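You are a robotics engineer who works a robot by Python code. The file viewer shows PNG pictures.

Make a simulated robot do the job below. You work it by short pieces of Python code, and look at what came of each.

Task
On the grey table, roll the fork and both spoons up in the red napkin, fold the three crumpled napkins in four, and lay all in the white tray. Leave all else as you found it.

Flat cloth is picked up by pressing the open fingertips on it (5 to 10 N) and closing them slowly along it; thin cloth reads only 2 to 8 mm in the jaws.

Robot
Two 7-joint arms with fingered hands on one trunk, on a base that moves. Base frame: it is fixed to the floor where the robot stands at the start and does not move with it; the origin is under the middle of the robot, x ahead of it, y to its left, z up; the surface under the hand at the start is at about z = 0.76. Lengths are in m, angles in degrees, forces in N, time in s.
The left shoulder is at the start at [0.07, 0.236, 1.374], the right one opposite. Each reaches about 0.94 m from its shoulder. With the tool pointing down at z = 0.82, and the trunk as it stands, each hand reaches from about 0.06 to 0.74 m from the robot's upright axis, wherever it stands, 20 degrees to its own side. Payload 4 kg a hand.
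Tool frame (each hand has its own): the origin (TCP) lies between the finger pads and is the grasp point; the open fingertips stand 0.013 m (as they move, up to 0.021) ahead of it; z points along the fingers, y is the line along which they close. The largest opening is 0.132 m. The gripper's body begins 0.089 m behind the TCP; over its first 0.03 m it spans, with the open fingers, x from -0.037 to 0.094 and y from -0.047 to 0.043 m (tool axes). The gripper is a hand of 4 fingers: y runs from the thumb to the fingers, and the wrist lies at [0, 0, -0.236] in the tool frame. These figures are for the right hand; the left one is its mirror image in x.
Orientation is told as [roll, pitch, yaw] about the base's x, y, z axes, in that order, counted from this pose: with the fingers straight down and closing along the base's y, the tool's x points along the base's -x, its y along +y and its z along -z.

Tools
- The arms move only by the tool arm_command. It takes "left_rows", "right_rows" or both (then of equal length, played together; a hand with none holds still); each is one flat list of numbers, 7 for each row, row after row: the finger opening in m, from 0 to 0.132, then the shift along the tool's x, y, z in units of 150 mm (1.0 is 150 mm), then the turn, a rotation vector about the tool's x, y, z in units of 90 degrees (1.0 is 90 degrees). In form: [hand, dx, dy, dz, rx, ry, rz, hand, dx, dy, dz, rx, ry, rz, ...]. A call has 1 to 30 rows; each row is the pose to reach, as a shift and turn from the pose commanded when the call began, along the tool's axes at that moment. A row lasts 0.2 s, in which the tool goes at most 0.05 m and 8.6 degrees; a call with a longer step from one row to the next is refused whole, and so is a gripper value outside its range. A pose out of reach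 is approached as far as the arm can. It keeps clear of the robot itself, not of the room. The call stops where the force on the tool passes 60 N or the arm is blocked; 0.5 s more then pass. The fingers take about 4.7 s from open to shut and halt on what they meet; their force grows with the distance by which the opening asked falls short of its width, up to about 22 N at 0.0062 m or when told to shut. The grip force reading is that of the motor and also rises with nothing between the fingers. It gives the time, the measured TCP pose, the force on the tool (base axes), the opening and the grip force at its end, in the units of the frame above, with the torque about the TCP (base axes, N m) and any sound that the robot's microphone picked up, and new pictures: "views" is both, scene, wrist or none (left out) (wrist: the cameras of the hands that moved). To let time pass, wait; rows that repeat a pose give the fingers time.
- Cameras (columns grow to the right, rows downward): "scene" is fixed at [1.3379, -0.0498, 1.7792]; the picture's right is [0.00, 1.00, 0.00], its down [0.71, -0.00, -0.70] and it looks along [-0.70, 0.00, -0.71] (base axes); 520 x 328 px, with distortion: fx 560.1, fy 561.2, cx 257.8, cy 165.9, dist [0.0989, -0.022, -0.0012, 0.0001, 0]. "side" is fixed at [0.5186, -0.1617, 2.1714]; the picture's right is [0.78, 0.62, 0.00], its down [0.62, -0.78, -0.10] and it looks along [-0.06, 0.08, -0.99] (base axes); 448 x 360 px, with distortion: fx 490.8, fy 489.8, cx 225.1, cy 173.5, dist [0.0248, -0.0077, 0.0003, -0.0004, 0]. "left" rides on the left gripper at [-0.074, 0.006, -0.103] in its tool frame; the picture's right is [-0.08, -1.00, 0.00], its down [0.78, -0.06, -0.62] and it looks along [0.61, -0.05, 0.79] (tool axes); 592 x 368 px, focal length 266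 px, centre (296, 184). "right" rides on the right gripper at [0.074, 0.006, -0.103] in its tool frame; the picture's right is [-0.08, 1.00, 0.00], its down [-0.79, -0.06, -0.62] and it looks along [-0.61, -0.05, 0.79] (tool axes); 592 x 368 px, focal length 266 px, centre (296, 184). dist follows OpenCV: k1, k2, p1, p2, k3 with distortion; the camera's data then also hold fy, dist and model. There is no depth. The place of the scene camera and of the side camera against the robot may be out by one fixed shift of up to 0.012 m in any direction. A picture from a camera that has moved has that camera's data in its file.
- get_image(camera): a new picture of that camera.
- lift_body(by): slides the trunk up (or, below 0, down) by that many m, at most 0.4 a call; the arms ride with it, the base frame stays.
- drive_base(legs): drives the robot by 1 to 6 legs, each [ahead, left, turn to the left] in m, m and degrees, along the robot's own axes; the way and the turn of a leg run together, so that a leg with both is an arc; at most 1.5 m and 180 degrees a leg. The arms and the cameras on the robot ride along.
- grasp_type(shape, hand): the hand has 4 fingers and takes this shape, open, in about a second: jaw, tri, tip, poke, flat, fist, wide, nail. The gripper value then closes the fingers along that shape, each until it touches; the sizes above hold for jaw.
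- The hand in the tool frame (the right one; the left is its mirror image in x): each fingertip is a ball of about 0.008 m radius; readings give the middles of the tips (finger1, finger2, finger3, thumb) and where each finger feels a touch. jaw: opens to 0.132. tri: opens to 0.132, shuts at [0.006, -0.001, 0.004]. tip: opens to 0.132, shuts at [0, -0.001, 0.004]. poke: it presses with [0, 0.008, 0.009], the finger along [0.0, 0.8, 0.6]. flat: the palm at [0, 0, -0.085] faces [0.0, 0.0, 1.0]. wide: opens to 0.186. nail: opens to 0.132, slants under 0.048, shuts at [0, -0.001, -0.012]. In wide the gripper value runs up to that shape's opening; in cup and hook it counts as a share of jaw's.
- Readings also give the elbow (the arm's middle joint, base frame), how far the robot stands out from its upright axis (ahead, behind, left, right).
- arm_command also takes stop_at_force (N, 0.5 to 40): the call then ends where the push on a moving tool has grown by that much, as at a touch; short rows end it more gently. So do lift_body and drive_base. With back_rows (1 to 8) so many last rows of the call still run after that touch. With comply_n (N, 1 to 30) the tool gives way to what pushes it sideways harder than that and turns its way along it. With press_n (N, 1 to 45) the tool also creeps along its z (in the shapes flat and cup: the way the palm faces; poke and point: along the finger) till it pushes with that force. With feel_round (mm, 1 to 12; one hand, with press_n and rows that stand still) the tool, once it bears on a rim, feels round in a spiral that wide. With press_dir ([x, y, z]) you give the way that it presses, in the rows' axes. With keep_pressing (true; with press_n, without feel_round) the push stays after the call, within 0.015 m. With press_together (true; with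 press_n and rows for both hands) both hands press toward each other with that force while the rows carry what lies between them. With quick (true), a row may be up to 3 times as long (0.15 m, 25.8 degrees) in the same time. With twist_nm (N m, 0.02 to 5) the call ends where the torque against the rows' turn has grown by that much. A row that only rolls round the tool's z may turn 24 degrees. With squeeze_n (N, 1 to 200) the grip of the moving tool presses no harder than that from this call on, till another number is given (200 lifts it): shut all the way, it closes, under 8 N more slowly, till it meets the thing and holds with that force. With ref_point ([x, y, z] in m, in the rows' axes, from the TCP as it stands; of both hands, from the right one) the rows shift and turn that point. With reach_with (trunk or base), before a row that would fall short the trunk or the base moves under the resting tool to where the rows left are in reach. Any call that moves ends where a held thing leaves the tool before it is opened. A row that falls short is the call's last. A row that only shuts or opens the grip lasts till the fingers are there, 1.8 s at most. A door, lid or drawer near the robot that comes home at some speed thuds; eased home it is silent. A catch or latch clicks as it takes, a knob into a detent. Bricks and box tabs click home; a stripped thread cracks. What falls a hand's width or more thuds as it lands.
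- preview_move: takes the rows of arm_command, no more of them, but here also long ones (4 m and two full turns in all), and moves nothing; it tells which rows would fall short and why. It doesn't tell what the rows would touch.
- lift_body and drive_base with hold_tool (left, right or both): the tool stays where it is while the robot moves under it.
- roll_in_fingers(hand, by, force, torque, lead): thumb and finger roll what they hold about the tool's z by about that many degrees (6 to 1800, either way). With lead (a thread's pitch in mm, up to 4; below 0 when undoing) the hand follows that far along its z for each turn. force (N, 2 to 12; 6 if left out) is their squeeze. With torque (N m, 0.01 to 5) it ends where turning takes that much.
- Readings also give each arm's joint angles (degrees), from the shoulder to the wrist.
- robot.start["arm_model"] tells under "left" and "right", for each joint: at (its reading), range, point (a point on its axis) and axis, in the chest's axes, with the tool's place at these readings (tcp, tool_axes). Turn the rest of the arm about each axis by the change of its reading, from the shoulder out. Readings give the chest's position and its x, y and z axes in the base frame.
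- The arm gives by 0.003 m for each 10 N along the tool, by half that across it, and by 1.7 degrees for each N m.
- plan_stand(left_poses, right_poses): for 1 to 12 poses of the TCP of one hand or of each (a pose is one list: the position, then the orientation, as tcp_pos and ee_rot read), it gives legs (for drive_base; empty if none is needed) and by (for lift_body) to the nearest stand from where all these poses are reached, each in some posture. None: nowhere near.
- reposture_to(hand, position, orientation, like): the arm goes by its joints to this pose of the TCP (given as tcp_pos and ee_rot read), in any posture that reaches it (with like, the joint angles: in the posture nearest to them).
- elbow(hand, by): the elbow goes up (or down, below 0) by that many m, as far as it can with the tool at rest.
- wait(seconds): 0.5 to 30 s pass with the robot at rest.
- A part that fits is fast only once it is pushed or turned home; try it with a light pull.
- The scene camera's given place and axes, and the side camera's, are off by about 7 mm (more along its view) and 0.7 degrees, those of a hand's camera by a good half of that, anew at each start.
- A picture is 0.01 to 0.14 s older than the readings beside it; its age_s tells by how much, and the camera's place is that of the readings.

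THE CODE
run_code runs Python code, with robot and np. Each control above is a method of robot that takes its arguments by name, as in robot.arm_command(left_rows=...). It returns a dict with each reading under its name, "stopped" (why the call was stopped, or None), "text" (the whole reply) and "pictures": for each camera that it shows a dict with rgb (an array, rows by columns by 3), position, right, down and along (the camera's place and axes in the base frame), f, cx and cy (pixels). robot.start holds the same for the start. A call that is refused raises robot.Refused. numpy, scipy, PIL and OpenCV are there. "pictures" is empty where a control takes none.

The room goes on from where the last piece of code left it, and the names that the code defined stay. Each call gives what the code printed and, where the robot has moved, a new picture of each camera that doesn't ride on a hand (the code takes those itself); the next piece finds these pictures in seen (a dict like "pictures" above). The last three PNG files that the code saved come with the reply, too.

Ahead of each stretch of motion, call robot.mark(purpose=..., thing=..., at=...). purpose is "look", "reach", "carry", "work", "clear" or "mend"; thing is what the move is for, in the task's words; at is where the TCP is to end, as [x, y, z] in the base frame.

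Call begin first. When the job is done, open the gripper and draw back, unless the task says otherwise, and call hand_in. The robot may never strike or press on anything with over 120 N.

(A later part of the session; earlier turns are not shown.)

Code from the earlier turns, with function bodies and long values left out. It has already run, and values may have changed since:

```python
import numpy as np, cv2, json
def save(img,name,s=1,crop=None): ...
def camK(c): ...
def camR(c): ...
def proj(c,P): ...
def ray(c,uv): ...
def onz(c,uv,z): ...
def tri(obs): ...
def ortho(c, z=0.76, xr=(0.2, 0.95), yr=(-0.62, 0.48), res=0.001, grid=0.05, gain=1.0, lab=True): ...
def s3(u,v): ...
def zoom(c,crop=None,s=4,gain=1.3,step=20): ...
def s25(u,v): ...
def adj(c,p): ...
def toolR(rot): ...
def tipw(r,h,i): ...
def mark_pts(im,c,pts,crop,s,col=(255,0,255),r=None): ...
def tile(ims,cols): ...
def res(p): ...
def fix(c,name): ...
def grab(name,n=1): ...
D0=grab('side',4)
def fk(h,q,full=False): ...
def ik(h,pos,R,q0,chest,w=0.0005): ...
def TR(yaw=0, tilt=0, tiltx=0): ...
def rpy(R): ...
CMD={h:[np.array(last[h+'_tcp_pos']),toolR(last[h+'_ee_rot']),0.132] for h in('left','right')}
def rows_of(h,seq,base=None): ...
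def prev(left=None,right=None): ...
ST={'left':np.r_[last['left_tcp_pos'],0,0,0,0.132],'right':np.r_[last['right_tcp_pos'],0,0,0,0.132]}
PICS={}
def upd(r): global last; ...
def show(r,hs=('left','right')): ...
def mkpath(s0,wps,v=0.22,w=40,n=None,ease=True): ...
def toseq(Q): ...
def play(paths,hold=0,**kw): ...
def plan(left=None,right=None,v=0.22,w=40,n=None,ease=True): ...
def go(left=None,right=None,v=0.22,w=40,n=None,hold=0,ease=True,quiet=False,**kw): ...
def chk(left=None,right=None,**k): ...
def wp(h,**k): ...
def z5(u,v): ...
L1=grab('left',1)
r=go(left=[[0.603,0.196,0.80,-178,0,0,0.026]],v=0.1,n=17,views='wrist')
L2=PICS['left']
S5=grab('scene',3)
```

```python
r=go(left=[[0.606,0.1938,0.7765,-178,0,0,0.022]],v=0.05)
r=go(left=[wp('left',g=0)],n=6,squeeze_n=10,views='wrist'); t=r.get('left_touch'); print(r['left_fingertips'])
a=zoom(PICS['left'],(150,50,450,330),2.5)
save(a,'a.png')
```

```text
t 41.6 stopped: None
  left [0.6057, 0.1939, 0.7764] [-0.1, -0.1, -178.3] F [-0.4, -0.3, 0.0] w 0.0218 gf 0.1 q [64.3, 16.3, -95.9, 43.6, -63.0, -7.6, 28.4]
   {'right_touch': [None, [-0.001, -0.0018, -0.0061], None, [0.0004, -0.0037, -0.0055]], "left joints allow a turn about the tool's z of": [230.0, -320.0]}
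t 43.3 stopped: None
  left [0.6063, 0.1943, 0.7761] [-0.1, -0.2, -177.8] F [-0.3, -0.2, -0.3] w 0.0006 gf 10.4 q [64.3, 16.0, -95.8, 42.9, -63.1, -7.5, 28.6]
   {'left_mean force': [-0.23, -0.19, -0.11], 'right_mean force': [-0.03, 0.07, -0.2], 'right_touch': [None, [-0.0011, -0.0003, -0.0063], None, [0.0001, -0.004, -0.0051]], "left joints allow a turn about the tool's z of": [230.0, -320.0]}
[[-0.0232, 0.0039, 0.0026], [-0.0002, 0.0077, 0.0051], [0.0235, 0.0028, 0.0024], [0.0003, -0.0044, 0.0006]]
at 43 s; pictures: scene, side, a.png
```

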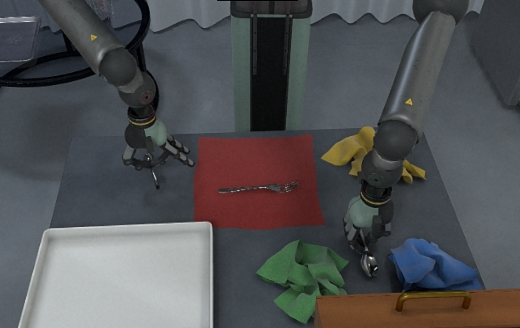

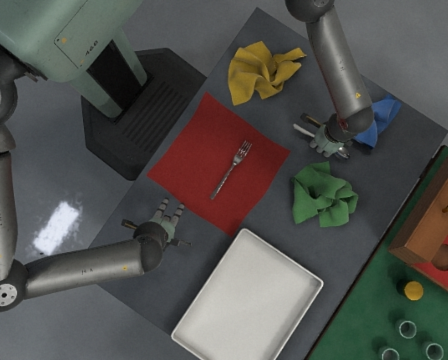

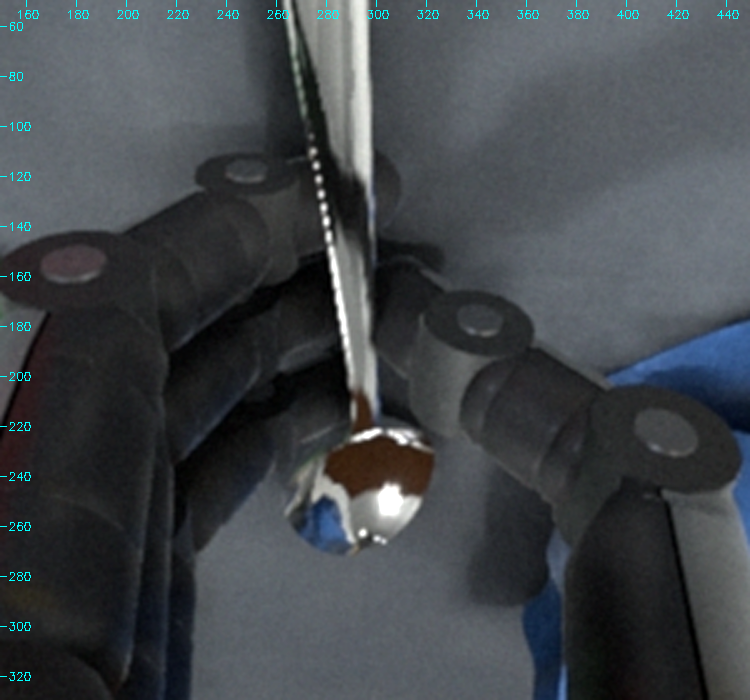

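```python
robot.mark(purpose='carry',thing='big spoon',at=[0.463,-0.052,0.778])
r=go(left=[wp('left',z=0.792,x=0.602)],v=0.025,views='wrist')
print(r['left_ft_torque'])
save(np.hstack([a,zoom(PICS['left'],(150,50,450,330),2.5)]),'a.png')
save(zoom(grab('scene',3),(300,160,440,290),6,1.5,10),'c.png')
```

```text
t 44.7 stopped: None
  left [0.602, 0.1937, 0.7926] [0.4, 0.3, -177.7] F [-0.2, 0.0, -0.7] w 0.0 gf 4.5 q [65.2, 19.7, -94.2, 50.3, -64.5, -9.8, 31.5]
   {'right_touch': [None, [-0.0006, -0.0011, -0.006], None, [0.0009, -0.004, -0.0049]], "left joints allow a turn about the tool's z of": [230.0, -320.0]}
[0.0, -0.01, -0.01]
at 45 s; pictures: scene, side, a.png, c.png
```

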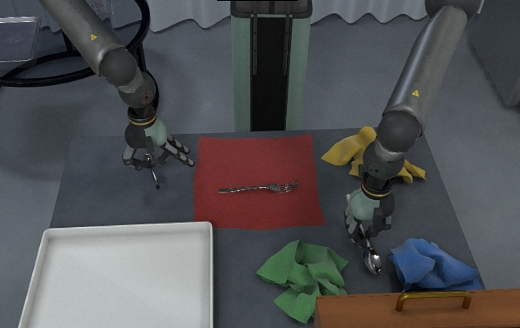

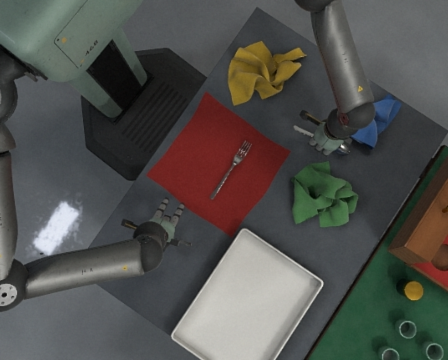

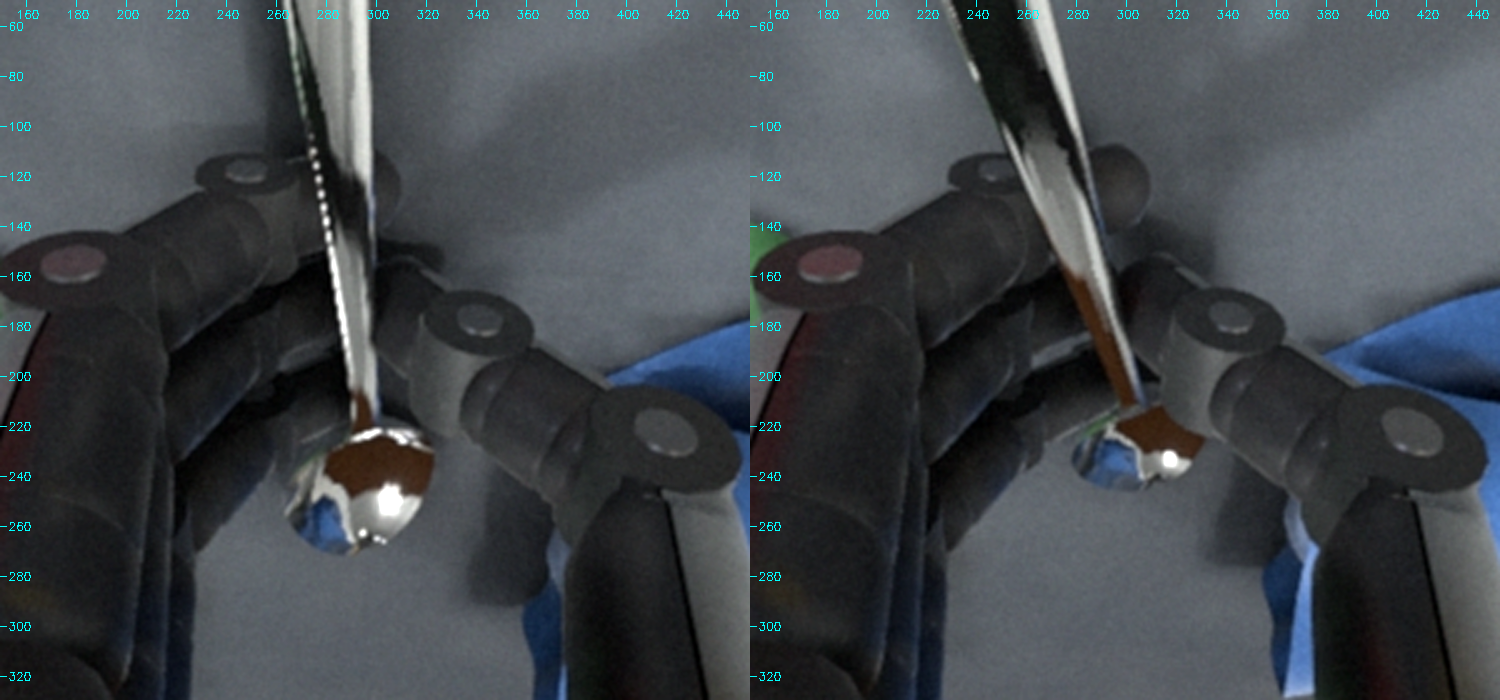

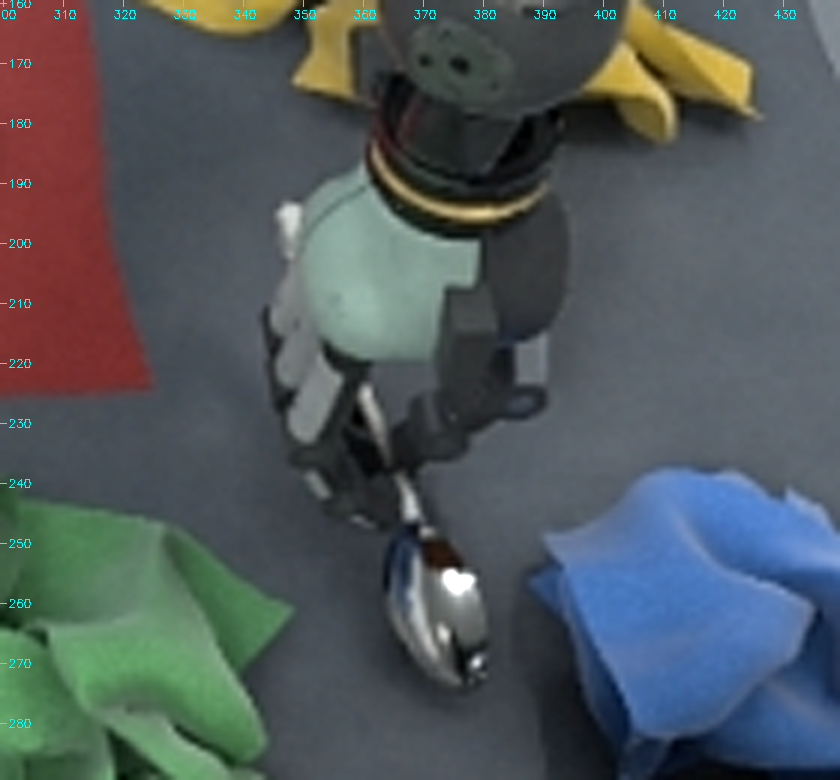

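```python
robot.mark(purpose='mend',thing='big spoon',at=[0.615,0.197,0.768])
r=go(left=[wp('left',z=0.773,x=0.604)],v=0.04,quiet=True)
r=go(left=[wp('left',g=0.034)],n=6,quiet=True); print(r['left_grip_width'])
r=go(left=[wp('left',z=0.825,x=0.60,g=0.05)],v=0.1,quiet=True)
r=upd(robot.grasp_type(shape='nail',hand='left')); ST['left'][6]=0.132
L3=grab('left',1)
save(zoom(L3,s=2.5),'a.png')
```

```text
0.0307
at 50 s; pictures: scene, side, a.png
```

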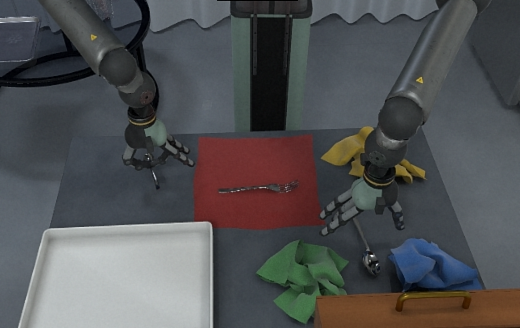

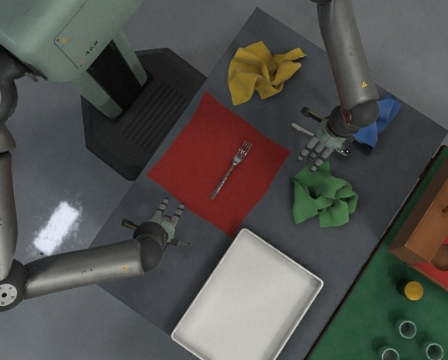

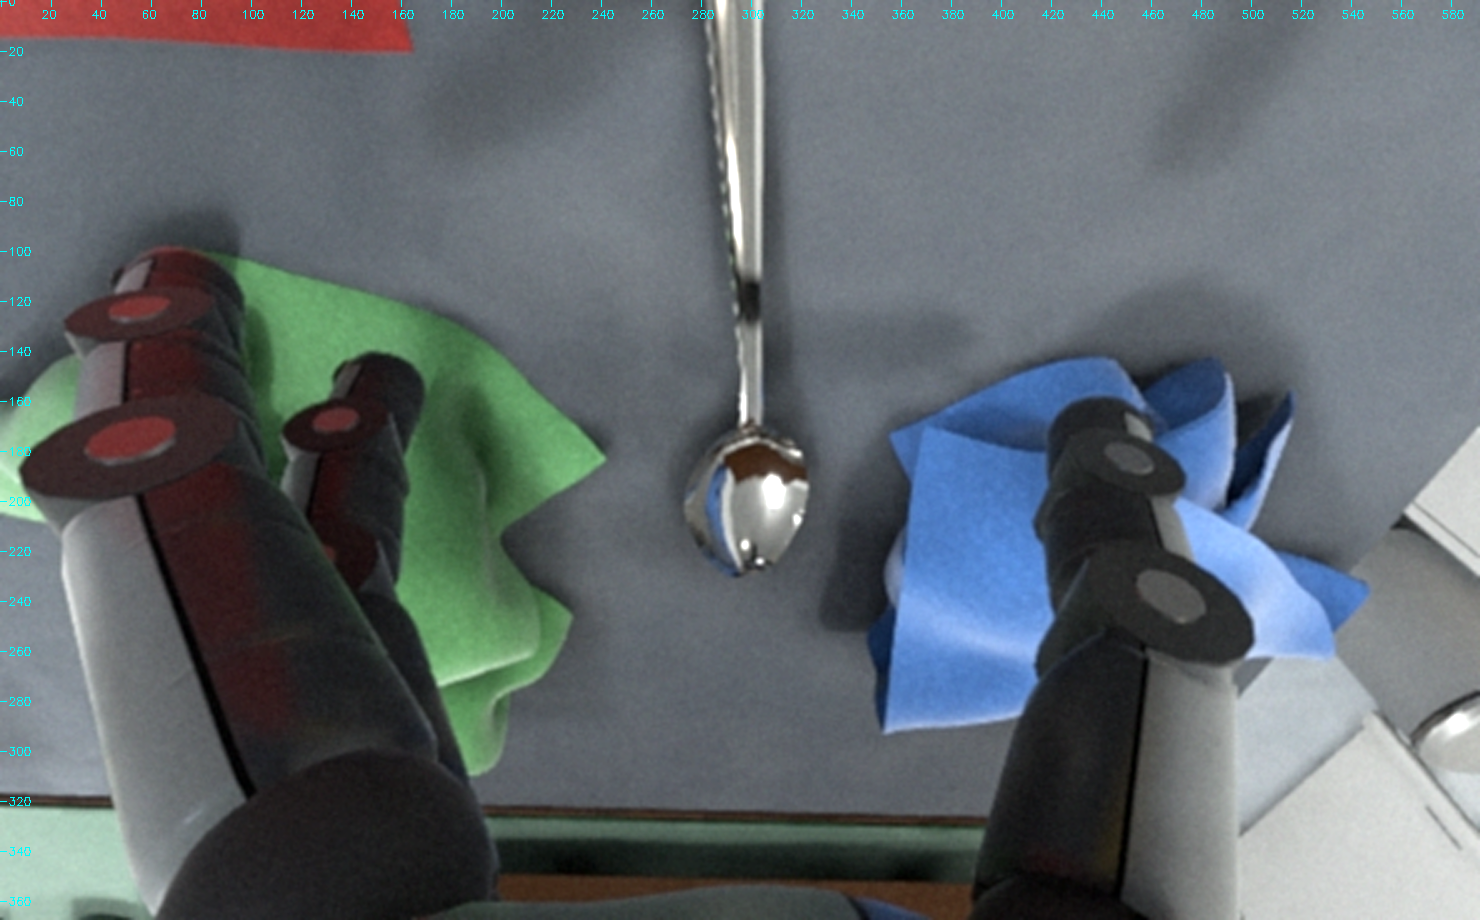

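```python
a0=onz(L3,[s25(733,3)],0.766)[0]; a1=onz(L3,[s25(752,425)],0.774)[0]; print(a0,a1)
u=(a1-a0)[:2]; u/=np.linalg.norm(u); ang=np.degrees(np.arctan2(u[1],u[0])); print(ang)
g=a1[:2]-0.019*u; print(g)
n=np.array([-u[1],u[0]])
gp=g-0.002*n   # tips' middle lies 2 mm to the thumb side
r=go(left=[[gp[0],gp[1],0.785,ang-180,0,0,0.022]],v=0.05,n=19,views='wrist'); print(r['left_fingertips'])
L4=PICS['left']; save(zoom(L4,s=2.5),'a.png')
```

```text
[0.53450729 0.18660566 0.766     ] [0.62983505 0.20209993 0.774     ]
9.231938984932015
[0.61108116 0.19905173]
t 54.6 stopped: None
  left [0.6123, 0.1975, 0.7852] [-0.4, 0.0, -170.7] F [-0.1, -0.4, 0.0] w 0.0227 gf 0.1 q [65.0, 16.1, -94.8, 42.5, -64.4, -7.9, 35.0]
   {'right_touch': [None, [-0.0006, -0.0007, -0.0059], None, [0.0006, -0.004, -0.005]], "left joints allow a turn about the tool's z of": [240.0, -320.0]}
[[-0.0227, 0.0985, -0.0091], [0.0003, 0.019, -0.0111], [0.0225, 0.1036, -0.0122], [-0.0001, -0.0214, -0.0121]]
at 55 s; pictures: scene, side, a.png
```

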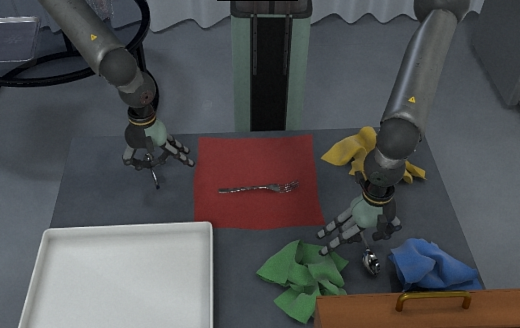

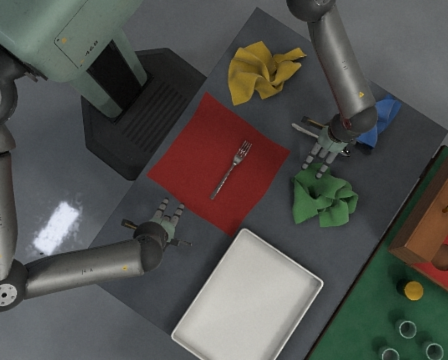

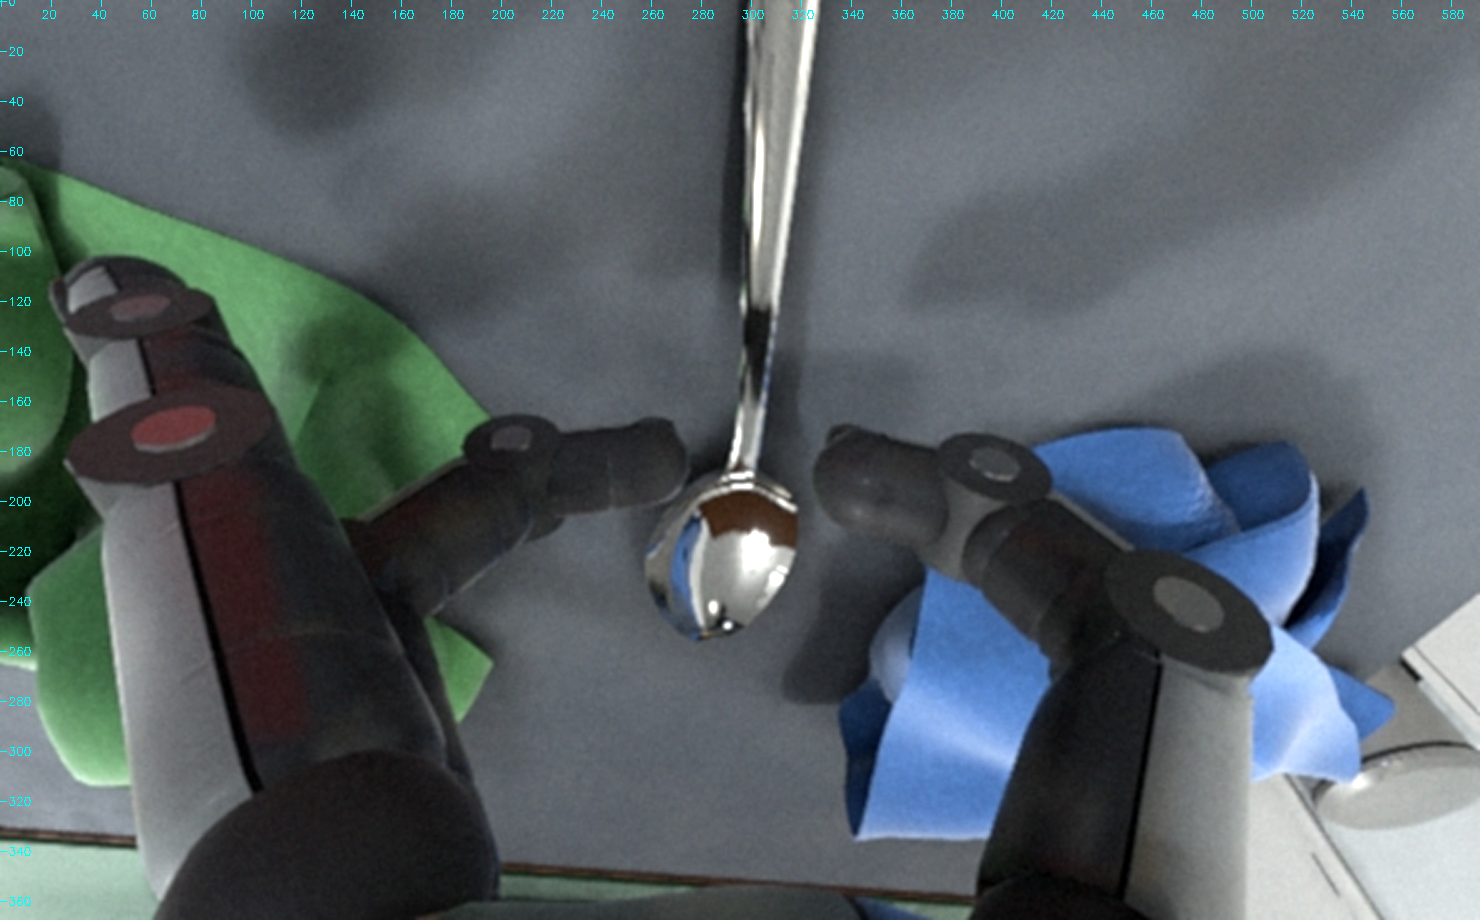

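```python
r=go(left=[wp('left',z=0.767,dx=0.002)],v=0.04)
r=go(left=[wp('left',g=0)],n=6,squeeze_n=10,views='wrist'); t=r.get('left_touch')
a=zoom(PICS['left'],(150,50,450,330),2.5)
if t and t[1] and t[3] and t[1][2]>-0.0135:
    robot.mark(purpose='carry',thing='big spoon',at=[0.463,-0.052,0.772])
    r=go(left=[wp('left',z=0.79),wp('left',z=0.812,x=0.59,y=0.185)],v=0.07,views='wrist')
save(np.hstack([a,zoom(PICS['left'],(150,50,450,330),2.5)]),'a.png')
```

```text
t 56.6 stopped: None
  left [0.612, 0.1971, 0.7665] [0.2, 0.3, -170.7] F [-0.2, -0.6, -0.1] w 0.0227 gf 0.0 q [63.4, 14.5, -95.4, 38.5, -61.7, -6.8, 32.8]
   {'right_touch': [None, [-0.0016, -0.0013, -0.0064], None, [-0.0005, -0.0033, -0.0054]], "left joints allow a turn about the tool's z of": [240.0, -320.0]}
t 58.3 stopped: None
  left [0.6138, 0.1972, 0.7678] [0.0, -0.1, -171.1] F [-0.7, -0.5, 2.9] w 0.0005 gf 4.9 q [63.6, 13.4, -95.8, 36.4, -62.2, -5.8, 31.8]
   {'left_mean force': [-0.19, -0.4, 0.33], 'left_touch': [None, [0.0002, 0.0009, -0.0092], None, [0.0002, -0.0045, -0.008]], 'right_mean force': [-0.25, 0.06, -0.11], 'right_touch': [None, [-0.0009, -0.0011, -0.0061], None, [0.0002, -0.0044, -0.0051]], "left joints allow a turn about the tool's z of": [240.0, -360.0]}
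t 60.6 stopped: None
  left [0.5897, 0.1849, 0.8117] [0.0, 0.0, -170.6] F [-0.1, -0.4, -0.6] w 0.0 gf 5.2 q [65.5, 22.1, -91.4, 57.5, -68.3, -13.2, 42.4]
   {'left_touch': [None, [0.001, 0.0006, -0.0067], None, [0.0013, -0.0039, -0.0046]], 'right_touch': [None, [-0.0012, 0.0001, -0.0056], None, [0.0005, -0.0041, -0.0051]], "left joints allow a turn about the tool's z of": [240.0, -320.0]}
at 61 s; pictures: scene, side, a.png
```

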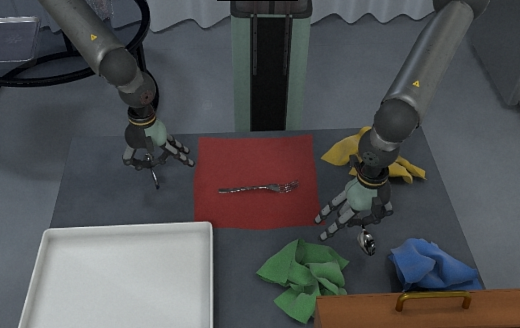

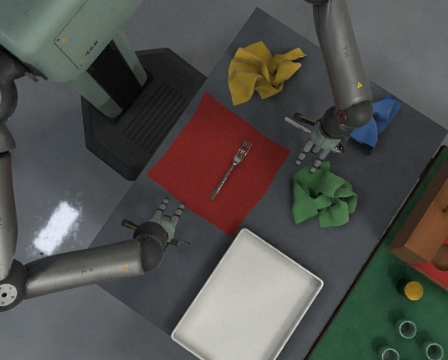

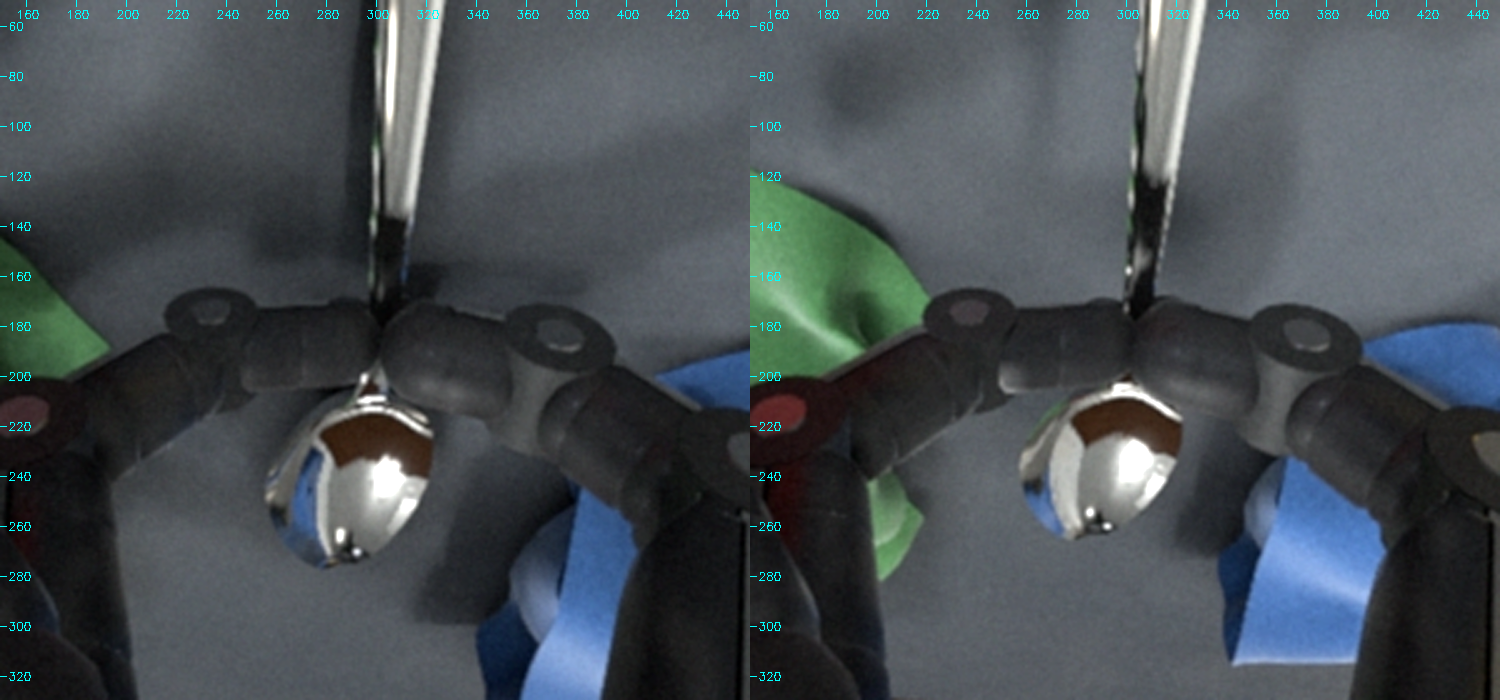

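```python
r=go(left=[[0.51,0.09,0.822,-215,0,0,0],[0.467,-0.04,0.805,-264,0,0,0],[0.465,-0.049,0.785,-267,0,0,0]],v=0.14,quiet=True)
r=go(left=[wp('left',z=0.774)],v=0.03,stop_at_force=2,views='wrist')
save(zoom(PICS['left'],s=2),'a.png')
```

```text
t 65.1 stopped: None
  left [0.4647, -0.0498, 0.7737] [-0.2, 0.2, 92.7] F [-0.2, -0.1, 0.3] w 0.0 gf 4.6 q [66.1, -3.1, -111.3, 63.4, -61.5, -13.1, -19.7]
   {'left_touch': [None, [0.0003, 0.0002, -0.007], None, [-0.002, -0.004, -0.0048]], 'right_touch': [None, [-0.001, -0.0004, -0.0071], None, [0.0003, -0.0041, -0.0048]], "left joints allow a turn about the tool's z of": [180.0, -270.0]}
at 65 s; pictures: scene, side, a.png
```

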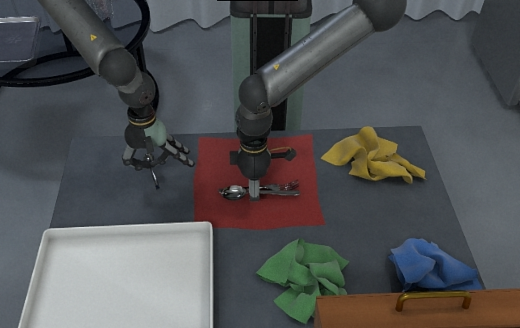

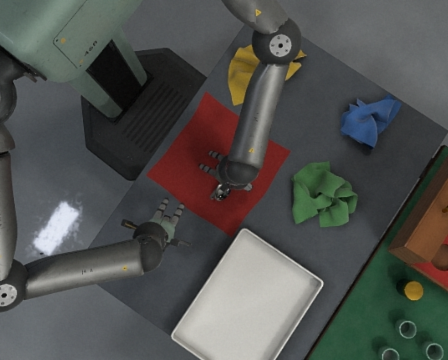

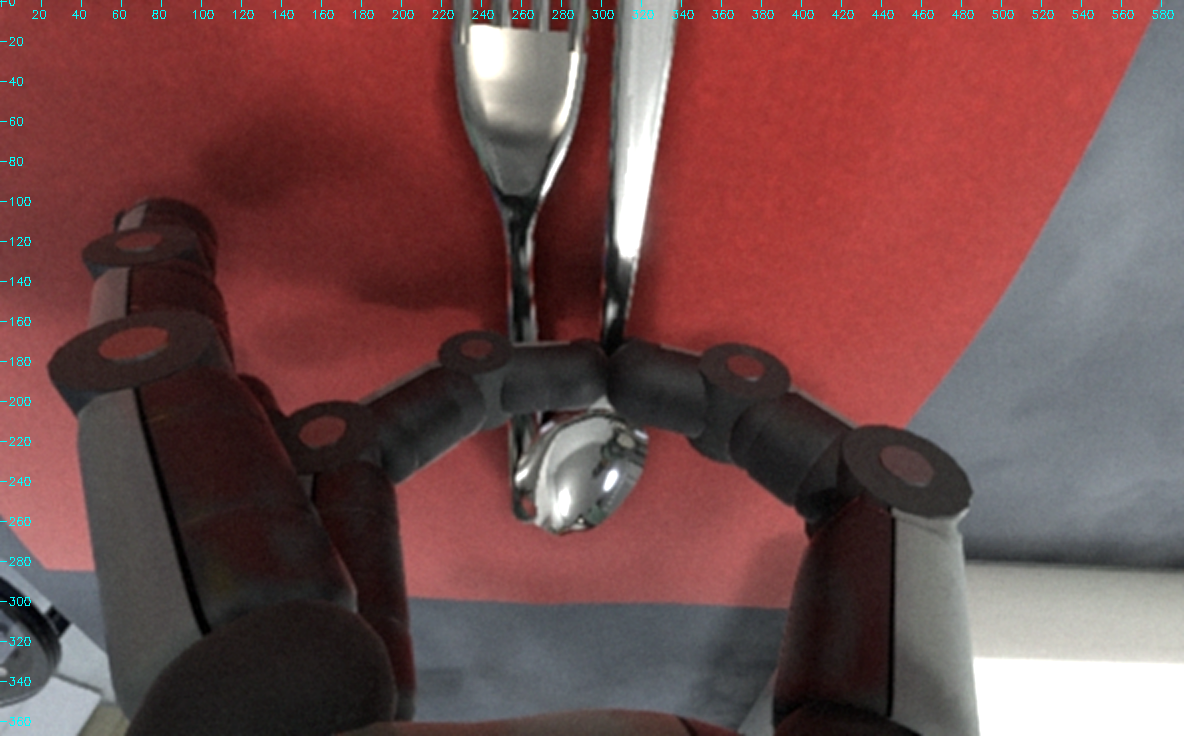

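```python
robot.mark(purpose='clear',thing='big spoon',at=[0.52,0.17,0.85])
r=go(left=[wp('left',g=0.016)],n=4,quiet=True); print(r['left_grip_width'])
r=go(left=[wp('left',z=0.81,dy=0.005),[0.50,0.12,0.85,-267,0,0,0.016],[0.52,0.17,0.85,-267,0,0,0.016]],v=0.2,quiet=True)
robot.mark(purpose='carry',thing='teaspoon',at=[0.461,-0.063,0.778])
r=go(right=[[0.44,-0.17,0.815,60,0,0,0],[0.46,-0.07,0.808,95,0,0,0],[0.461,-0.063,0.795,97,0,0,0]],v=0.14,views='wrist')
R5=PICS['right']; save(zoom(R5,s=2.5),'a.png')
```

```text
0.0162
t 71.9 stopped: None
  right [0.4612, -0.0623, 0.7949] [-0.4, 0.1, 96.9] F [-0.4, 0.2, -0.2] w 0.0 gf 5.2 q [66.7, 16.9, -105.8, 82.9, -64.3, -19.8, -32.2]
   {'right_touch': [None, [-0.0013, -0.001, -0.0058], None, [0.0, -0.004, -0.0045]], "right joints allow a turn about the tool's z of": [220.0, -160.0]}
at 72 s; pictures: scene, side, a.png
```

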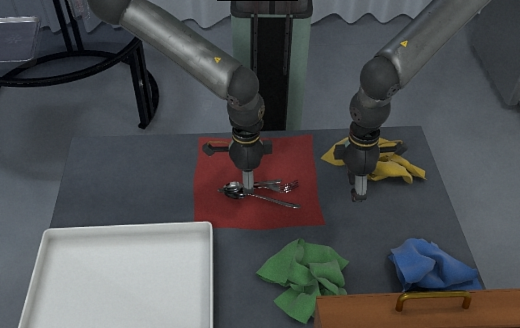

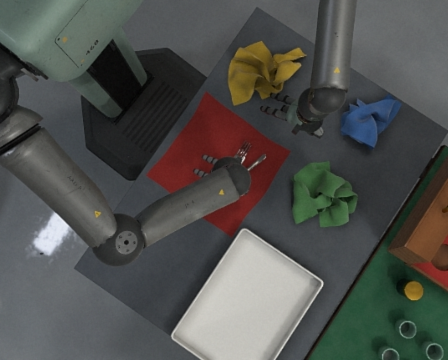

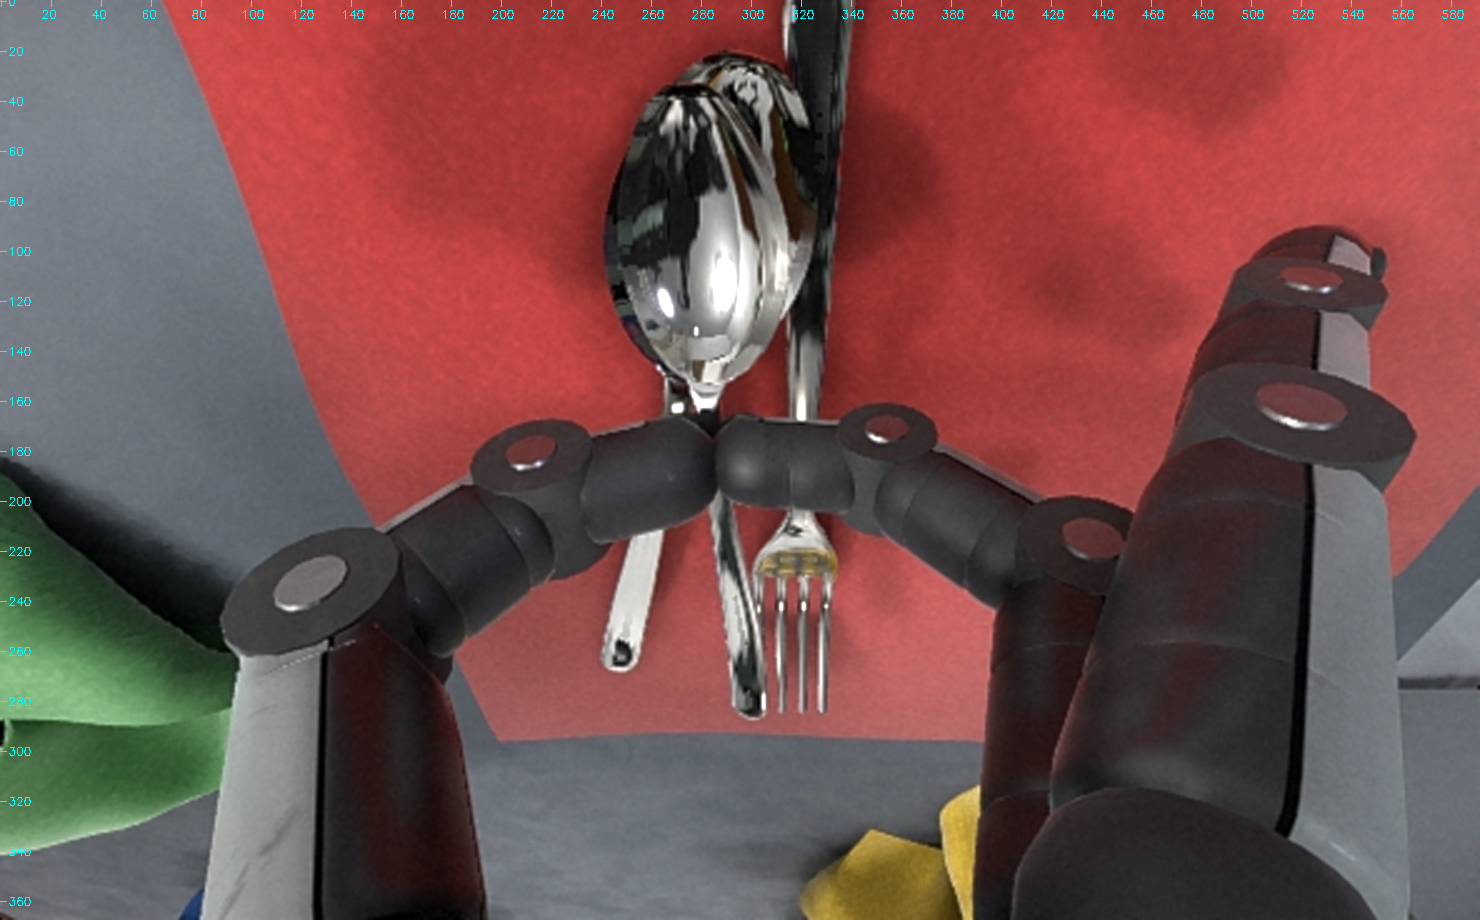

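```python
print(onz(R5,[s25(619,670)],0.764).round(4), onz(R5,[s25(677,400),s25(802,400)],0.775).round(4))
r=go(right=[wp('right',z=0.777,x=0.460)],v=0.03,stop_at_force=1.5)
robot.mark(purpose='clear',thing='teaspoon',at=[0.50,-0.13,0.84])
r=go(right=[wp('right',g=0.018)],n=5,hold=1,views='wrist'); a=zoom(PICS['right'],(150,0,450,330),2.5)
r=go(right=[wp('right',z=0.81),[0.50,-0.13,0.845,93,0,0,0.018]],v=0.12,views='wrist')
save(np.hstack([a,zoom(PICS['right'],(200,0,500,330),2.5)]),'a.png')
```

```text
[[0.4972 0.0595 0.764 ]] [[ 0.4746 -0.0572  0.775 ]
 [ 0.4473 -0.0584  0.775 ]]
t 73.6 stopped: None
  right [0.4592, -0.0638, 0.7773] [0.2, 0.0, 96.9] F [-0.5, -0.1, 0.5] w 0.0 gf 5.1 q [65.2, 16.0, -106.6, 79.9, -62.5, -19.4, -34.3]
   {'right_touch': [None, [-0.001, -0.0009, -0.0059], None, [-0.0014, -0.0058, -0.0054]], "right joints allow a turn about the tool's z of": [230.0, -160.0]}
t 75.3 stopped: None
  right [0.4593, -0.0635, 0.7774] [0.2, 0.0, 96.9] F [-0.3, 0.0, 0.1] w 0.0181 gf 0.0 q [65.2, 16.0, -106.6, 79.9, -62.5, -19.4, -34.3]
   {'left_mean force': [-0.27, -0.25, -0.11], 'right_mean force': [-0.4, 0.08, 0.01], "right joints allow a turn about the tool's z of": [230.0, -160.0]}
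t 77.4 stopped: None
  right [0.501, -0.1304, 0.8449] [0.0, -0.1, 93.4] F [-0.6, -0.3, 0.0] w 0.0182 gf 0.1 q [73.0, 26.3, -104.1, 87.0, -67.3, -14.3, -33.7]
   {"right joints allow a turn about the tool's z of": [210.0, -160.0]}
at 77 s; pictures: scene, side, a.png
```

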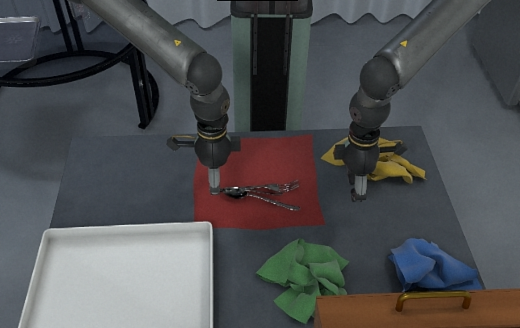

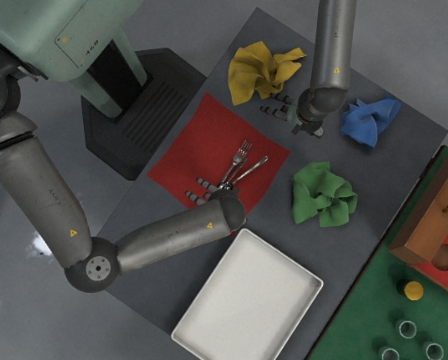

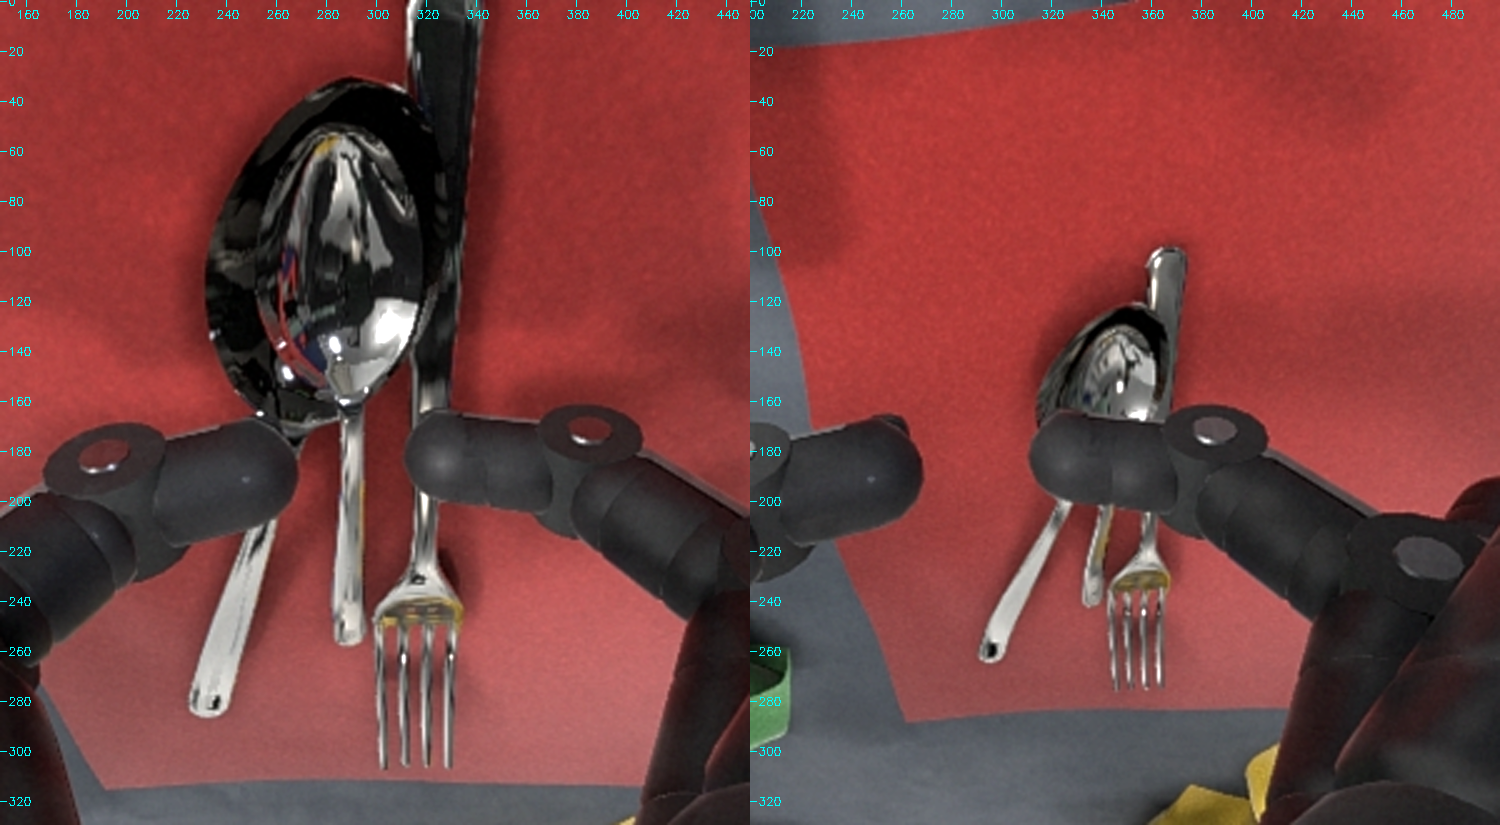

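```python
R6=PICS['right']
print(onz(R6,[(200+(990-750)/2.5-.5,660/2.5-.5)],0.764))
robot.mark(purpose='mend',thing='big spoon',at=[0.437,0.018,0.777])
for h in('left','right'):
    r=upd(robot.grasp_type(shape='jaw',hand=h)); ST[h][6]=0.132
r=go(left=[[0.445,0.04,0.82,-267,0,0,0.132],[0.438,0.018,0.777,-267,0,0,0.132]],right=[[0.52,-0.135,0.83,93,0,0,0.07]],v=0.14,views='wrist',squeeze_n=200)
a=zoom(PICS['left'],s=1.3)
r=go(left=[wp('left',g=0.066)],right=[wp('right',g=0.03)],n=12,views='wrist')
save(np.vstack([a,zoom(PICS['left'],s=1.3),zoom(PICS['right'],s=1.3)]),'a.png')
```

```text
[[0.50448581 0.05467161 0.764     ]]
t 81.7 stopped: None
  left [0.4384, 0.0167, 0.7766] [0.0, 0.1, 93.2] F [-0.2, -0.3, 0.0] w 0.1315 gf 0.0 q [67.5, 8.8, -112.4, 79.7, -60.4, -17.5, -16.1]
  right [0.5191, -0.1355, 0.83] [0.0, -0.1, 93.0] F [-0.3, -0.4, 0.0] w 0.0702 gf 0.0 q [72.0, 24.5, -104.6, 80.6, -65.4, -12.7, -37.5]
   {"left joints allow a turn about the tool's z of": [180.0, -210.0], "right joints allow a turn about the tool's z of": [220.0, -150.0]}
t 84.2 stopped: None
  left [0.4383, 0.0181, 0.777] [0.0, 0.1, 93.2] F [0.0, -0.4, -0.1] w 0.0661 gf 0.1 q [67.5, 9.0, -112.4, 80.0, -60.4, -17.6, -16.1]
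  right [0.5205, -0.1349, 0.8301] [0.0, -0.1, 92.9] F [-0.3, 0.1, -0.1] w 0.0312 gf 0.1 q [72.0, 24.4, -104.6, 80.3, -65.4, -12.6, -37.6]
   {'left_mean force': [-0.05, -0.18, 0.02], 'right_mean force': [-0.36, 0.01, -0.02], "left joints allow a turn about the tool's z of": [170.0, -210.0], "right joints allow a turn about the tool's z of": [220.0, -150.0]}
at 84 s; pictures: scene, side, a.png
```

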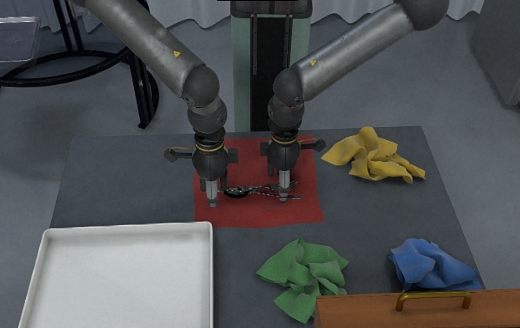

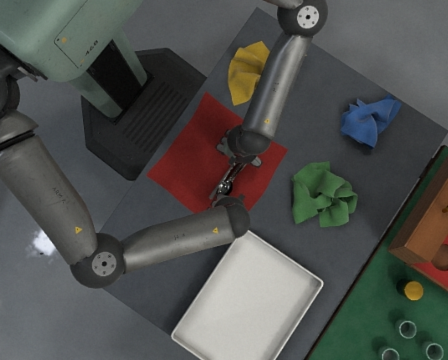

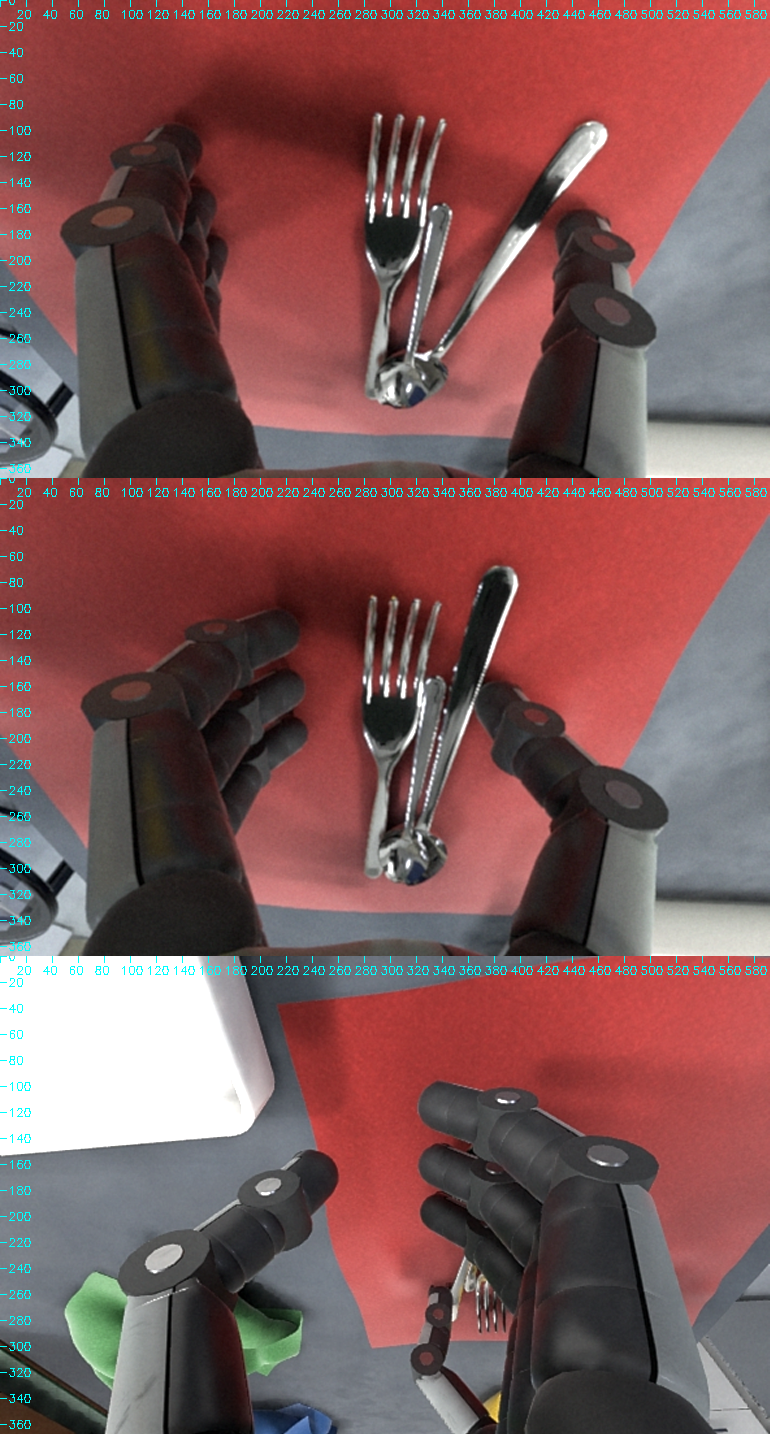

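```python
S6=grab('scene',3)
kw=dict(z=0.761,xr=(0.36,0.62),yr=(-0.24,0.16),res=0.0005,gain=1.4,grid=0.02)
def olab(im): return im
save(tile([ortho(PICS['right'],**kw),ortho(PICS['left'],**kw),ortho(S6,**kw),ortho(grab('side',3),**kw)],2),'a.png')
```

```text
at 84 s; pictures: a.png
```

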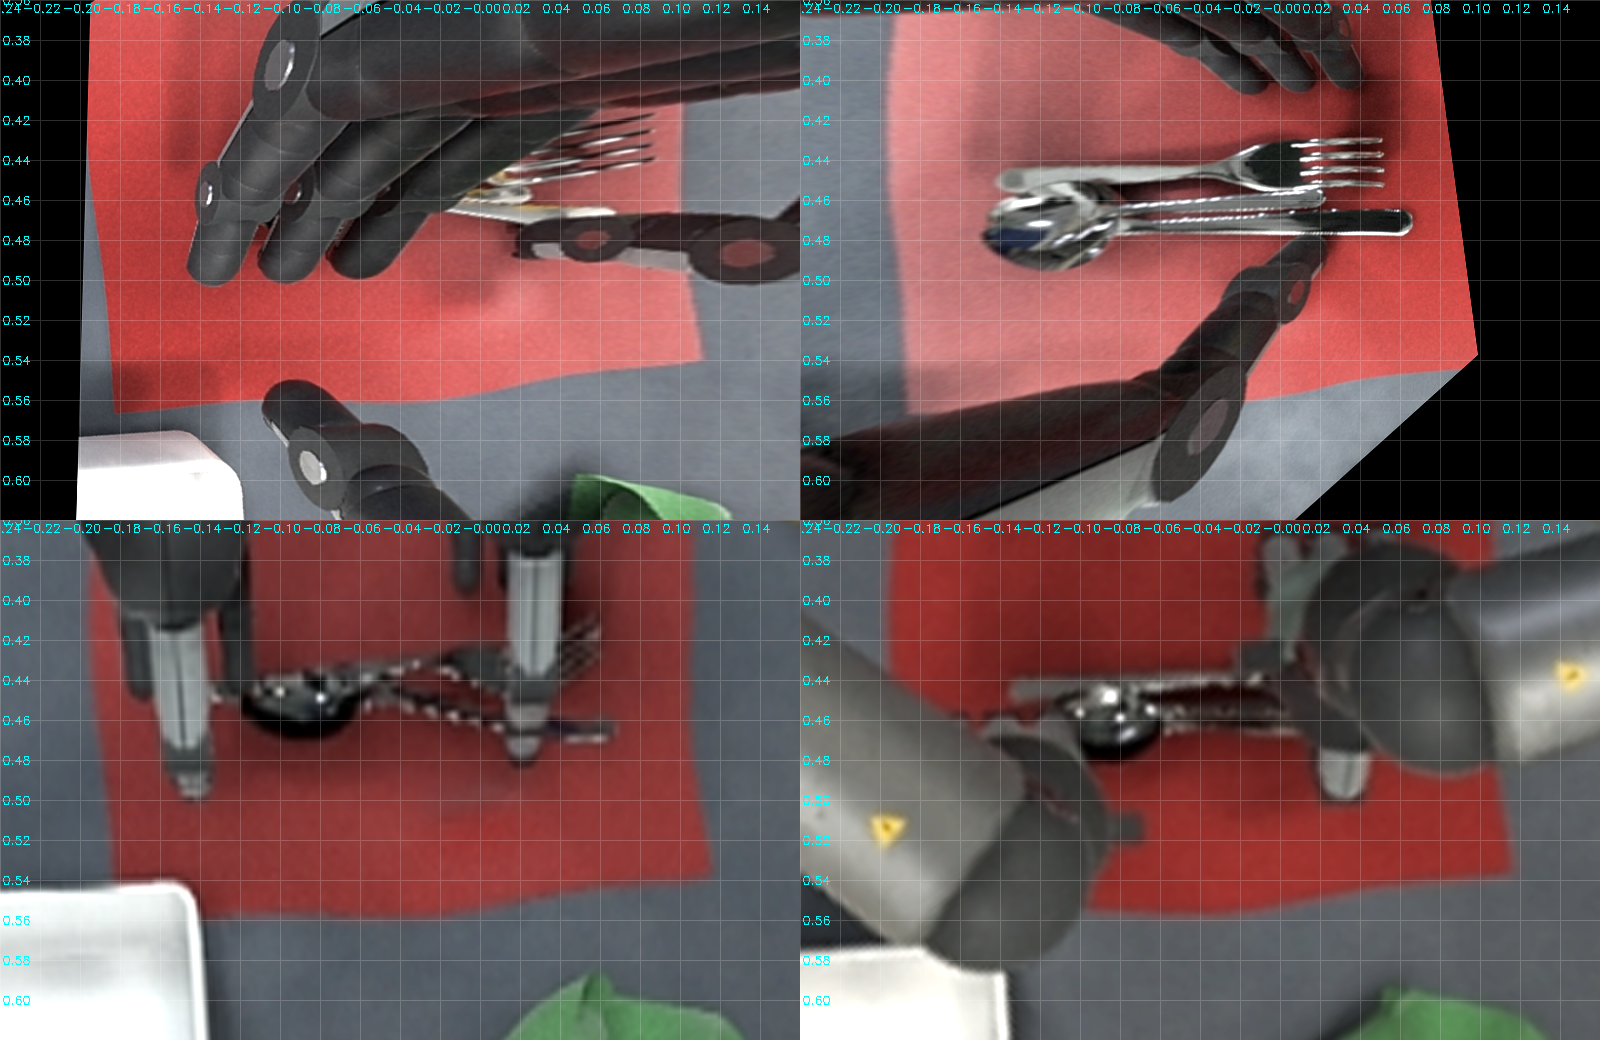

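```python
robot.mark(purpose='reach',thing='red napkin, far edge',at=[0.533,-0.118,0.774])
r=go(left=[wp('left',z=0.805,dx=0.003),[0.50,0.045,0.812,-266,0,0,0.03],[0.520,0.052,0.779,-266,0,0,0.03]],right=[[0.533,-0.118,0.779,94,0,0,0.03]],v=0.1,quiet=True)
r=go(left=[wp('left')],right=[wp('right')],n=5,press_n=5,views='wrist')
save(np.vstack([zoom(PICS['left'],s=2),zoom(PICS['right'],s=2)]),'a.png')
```

```text
t 88.0 stopped: None
  left [0.5204, 0.0525, 0.7755] [-0.3, 0.2, 93.8] F [-0.3, 0.5, 4.5] w 0.0307 gf 0.0 q [69.1, 8.5, -112.0, 64.7, -58.4, -8.9, -28.3]
  right [0.5331, -0.1177, 0.7729] [0.1, 0.0, 94.0] F [-0.5, -1.0, 8.4] w 0.031 gf 0.0 q [67.1, 16.9, -106.9, 65.8, -59.6, -10.8, -44.6]
   {'left_mean force': [-0.44, 0.38, 3.27], 'right_mean force': [-0.26, -0.4, 3.2], "left joints allow a turn about the tool's z of": [160.0, -340.0], "right joints allow a turn about the tool's z of": [360.0, -150.0]}
at 88 s; pictures: scene, side, a.png
```

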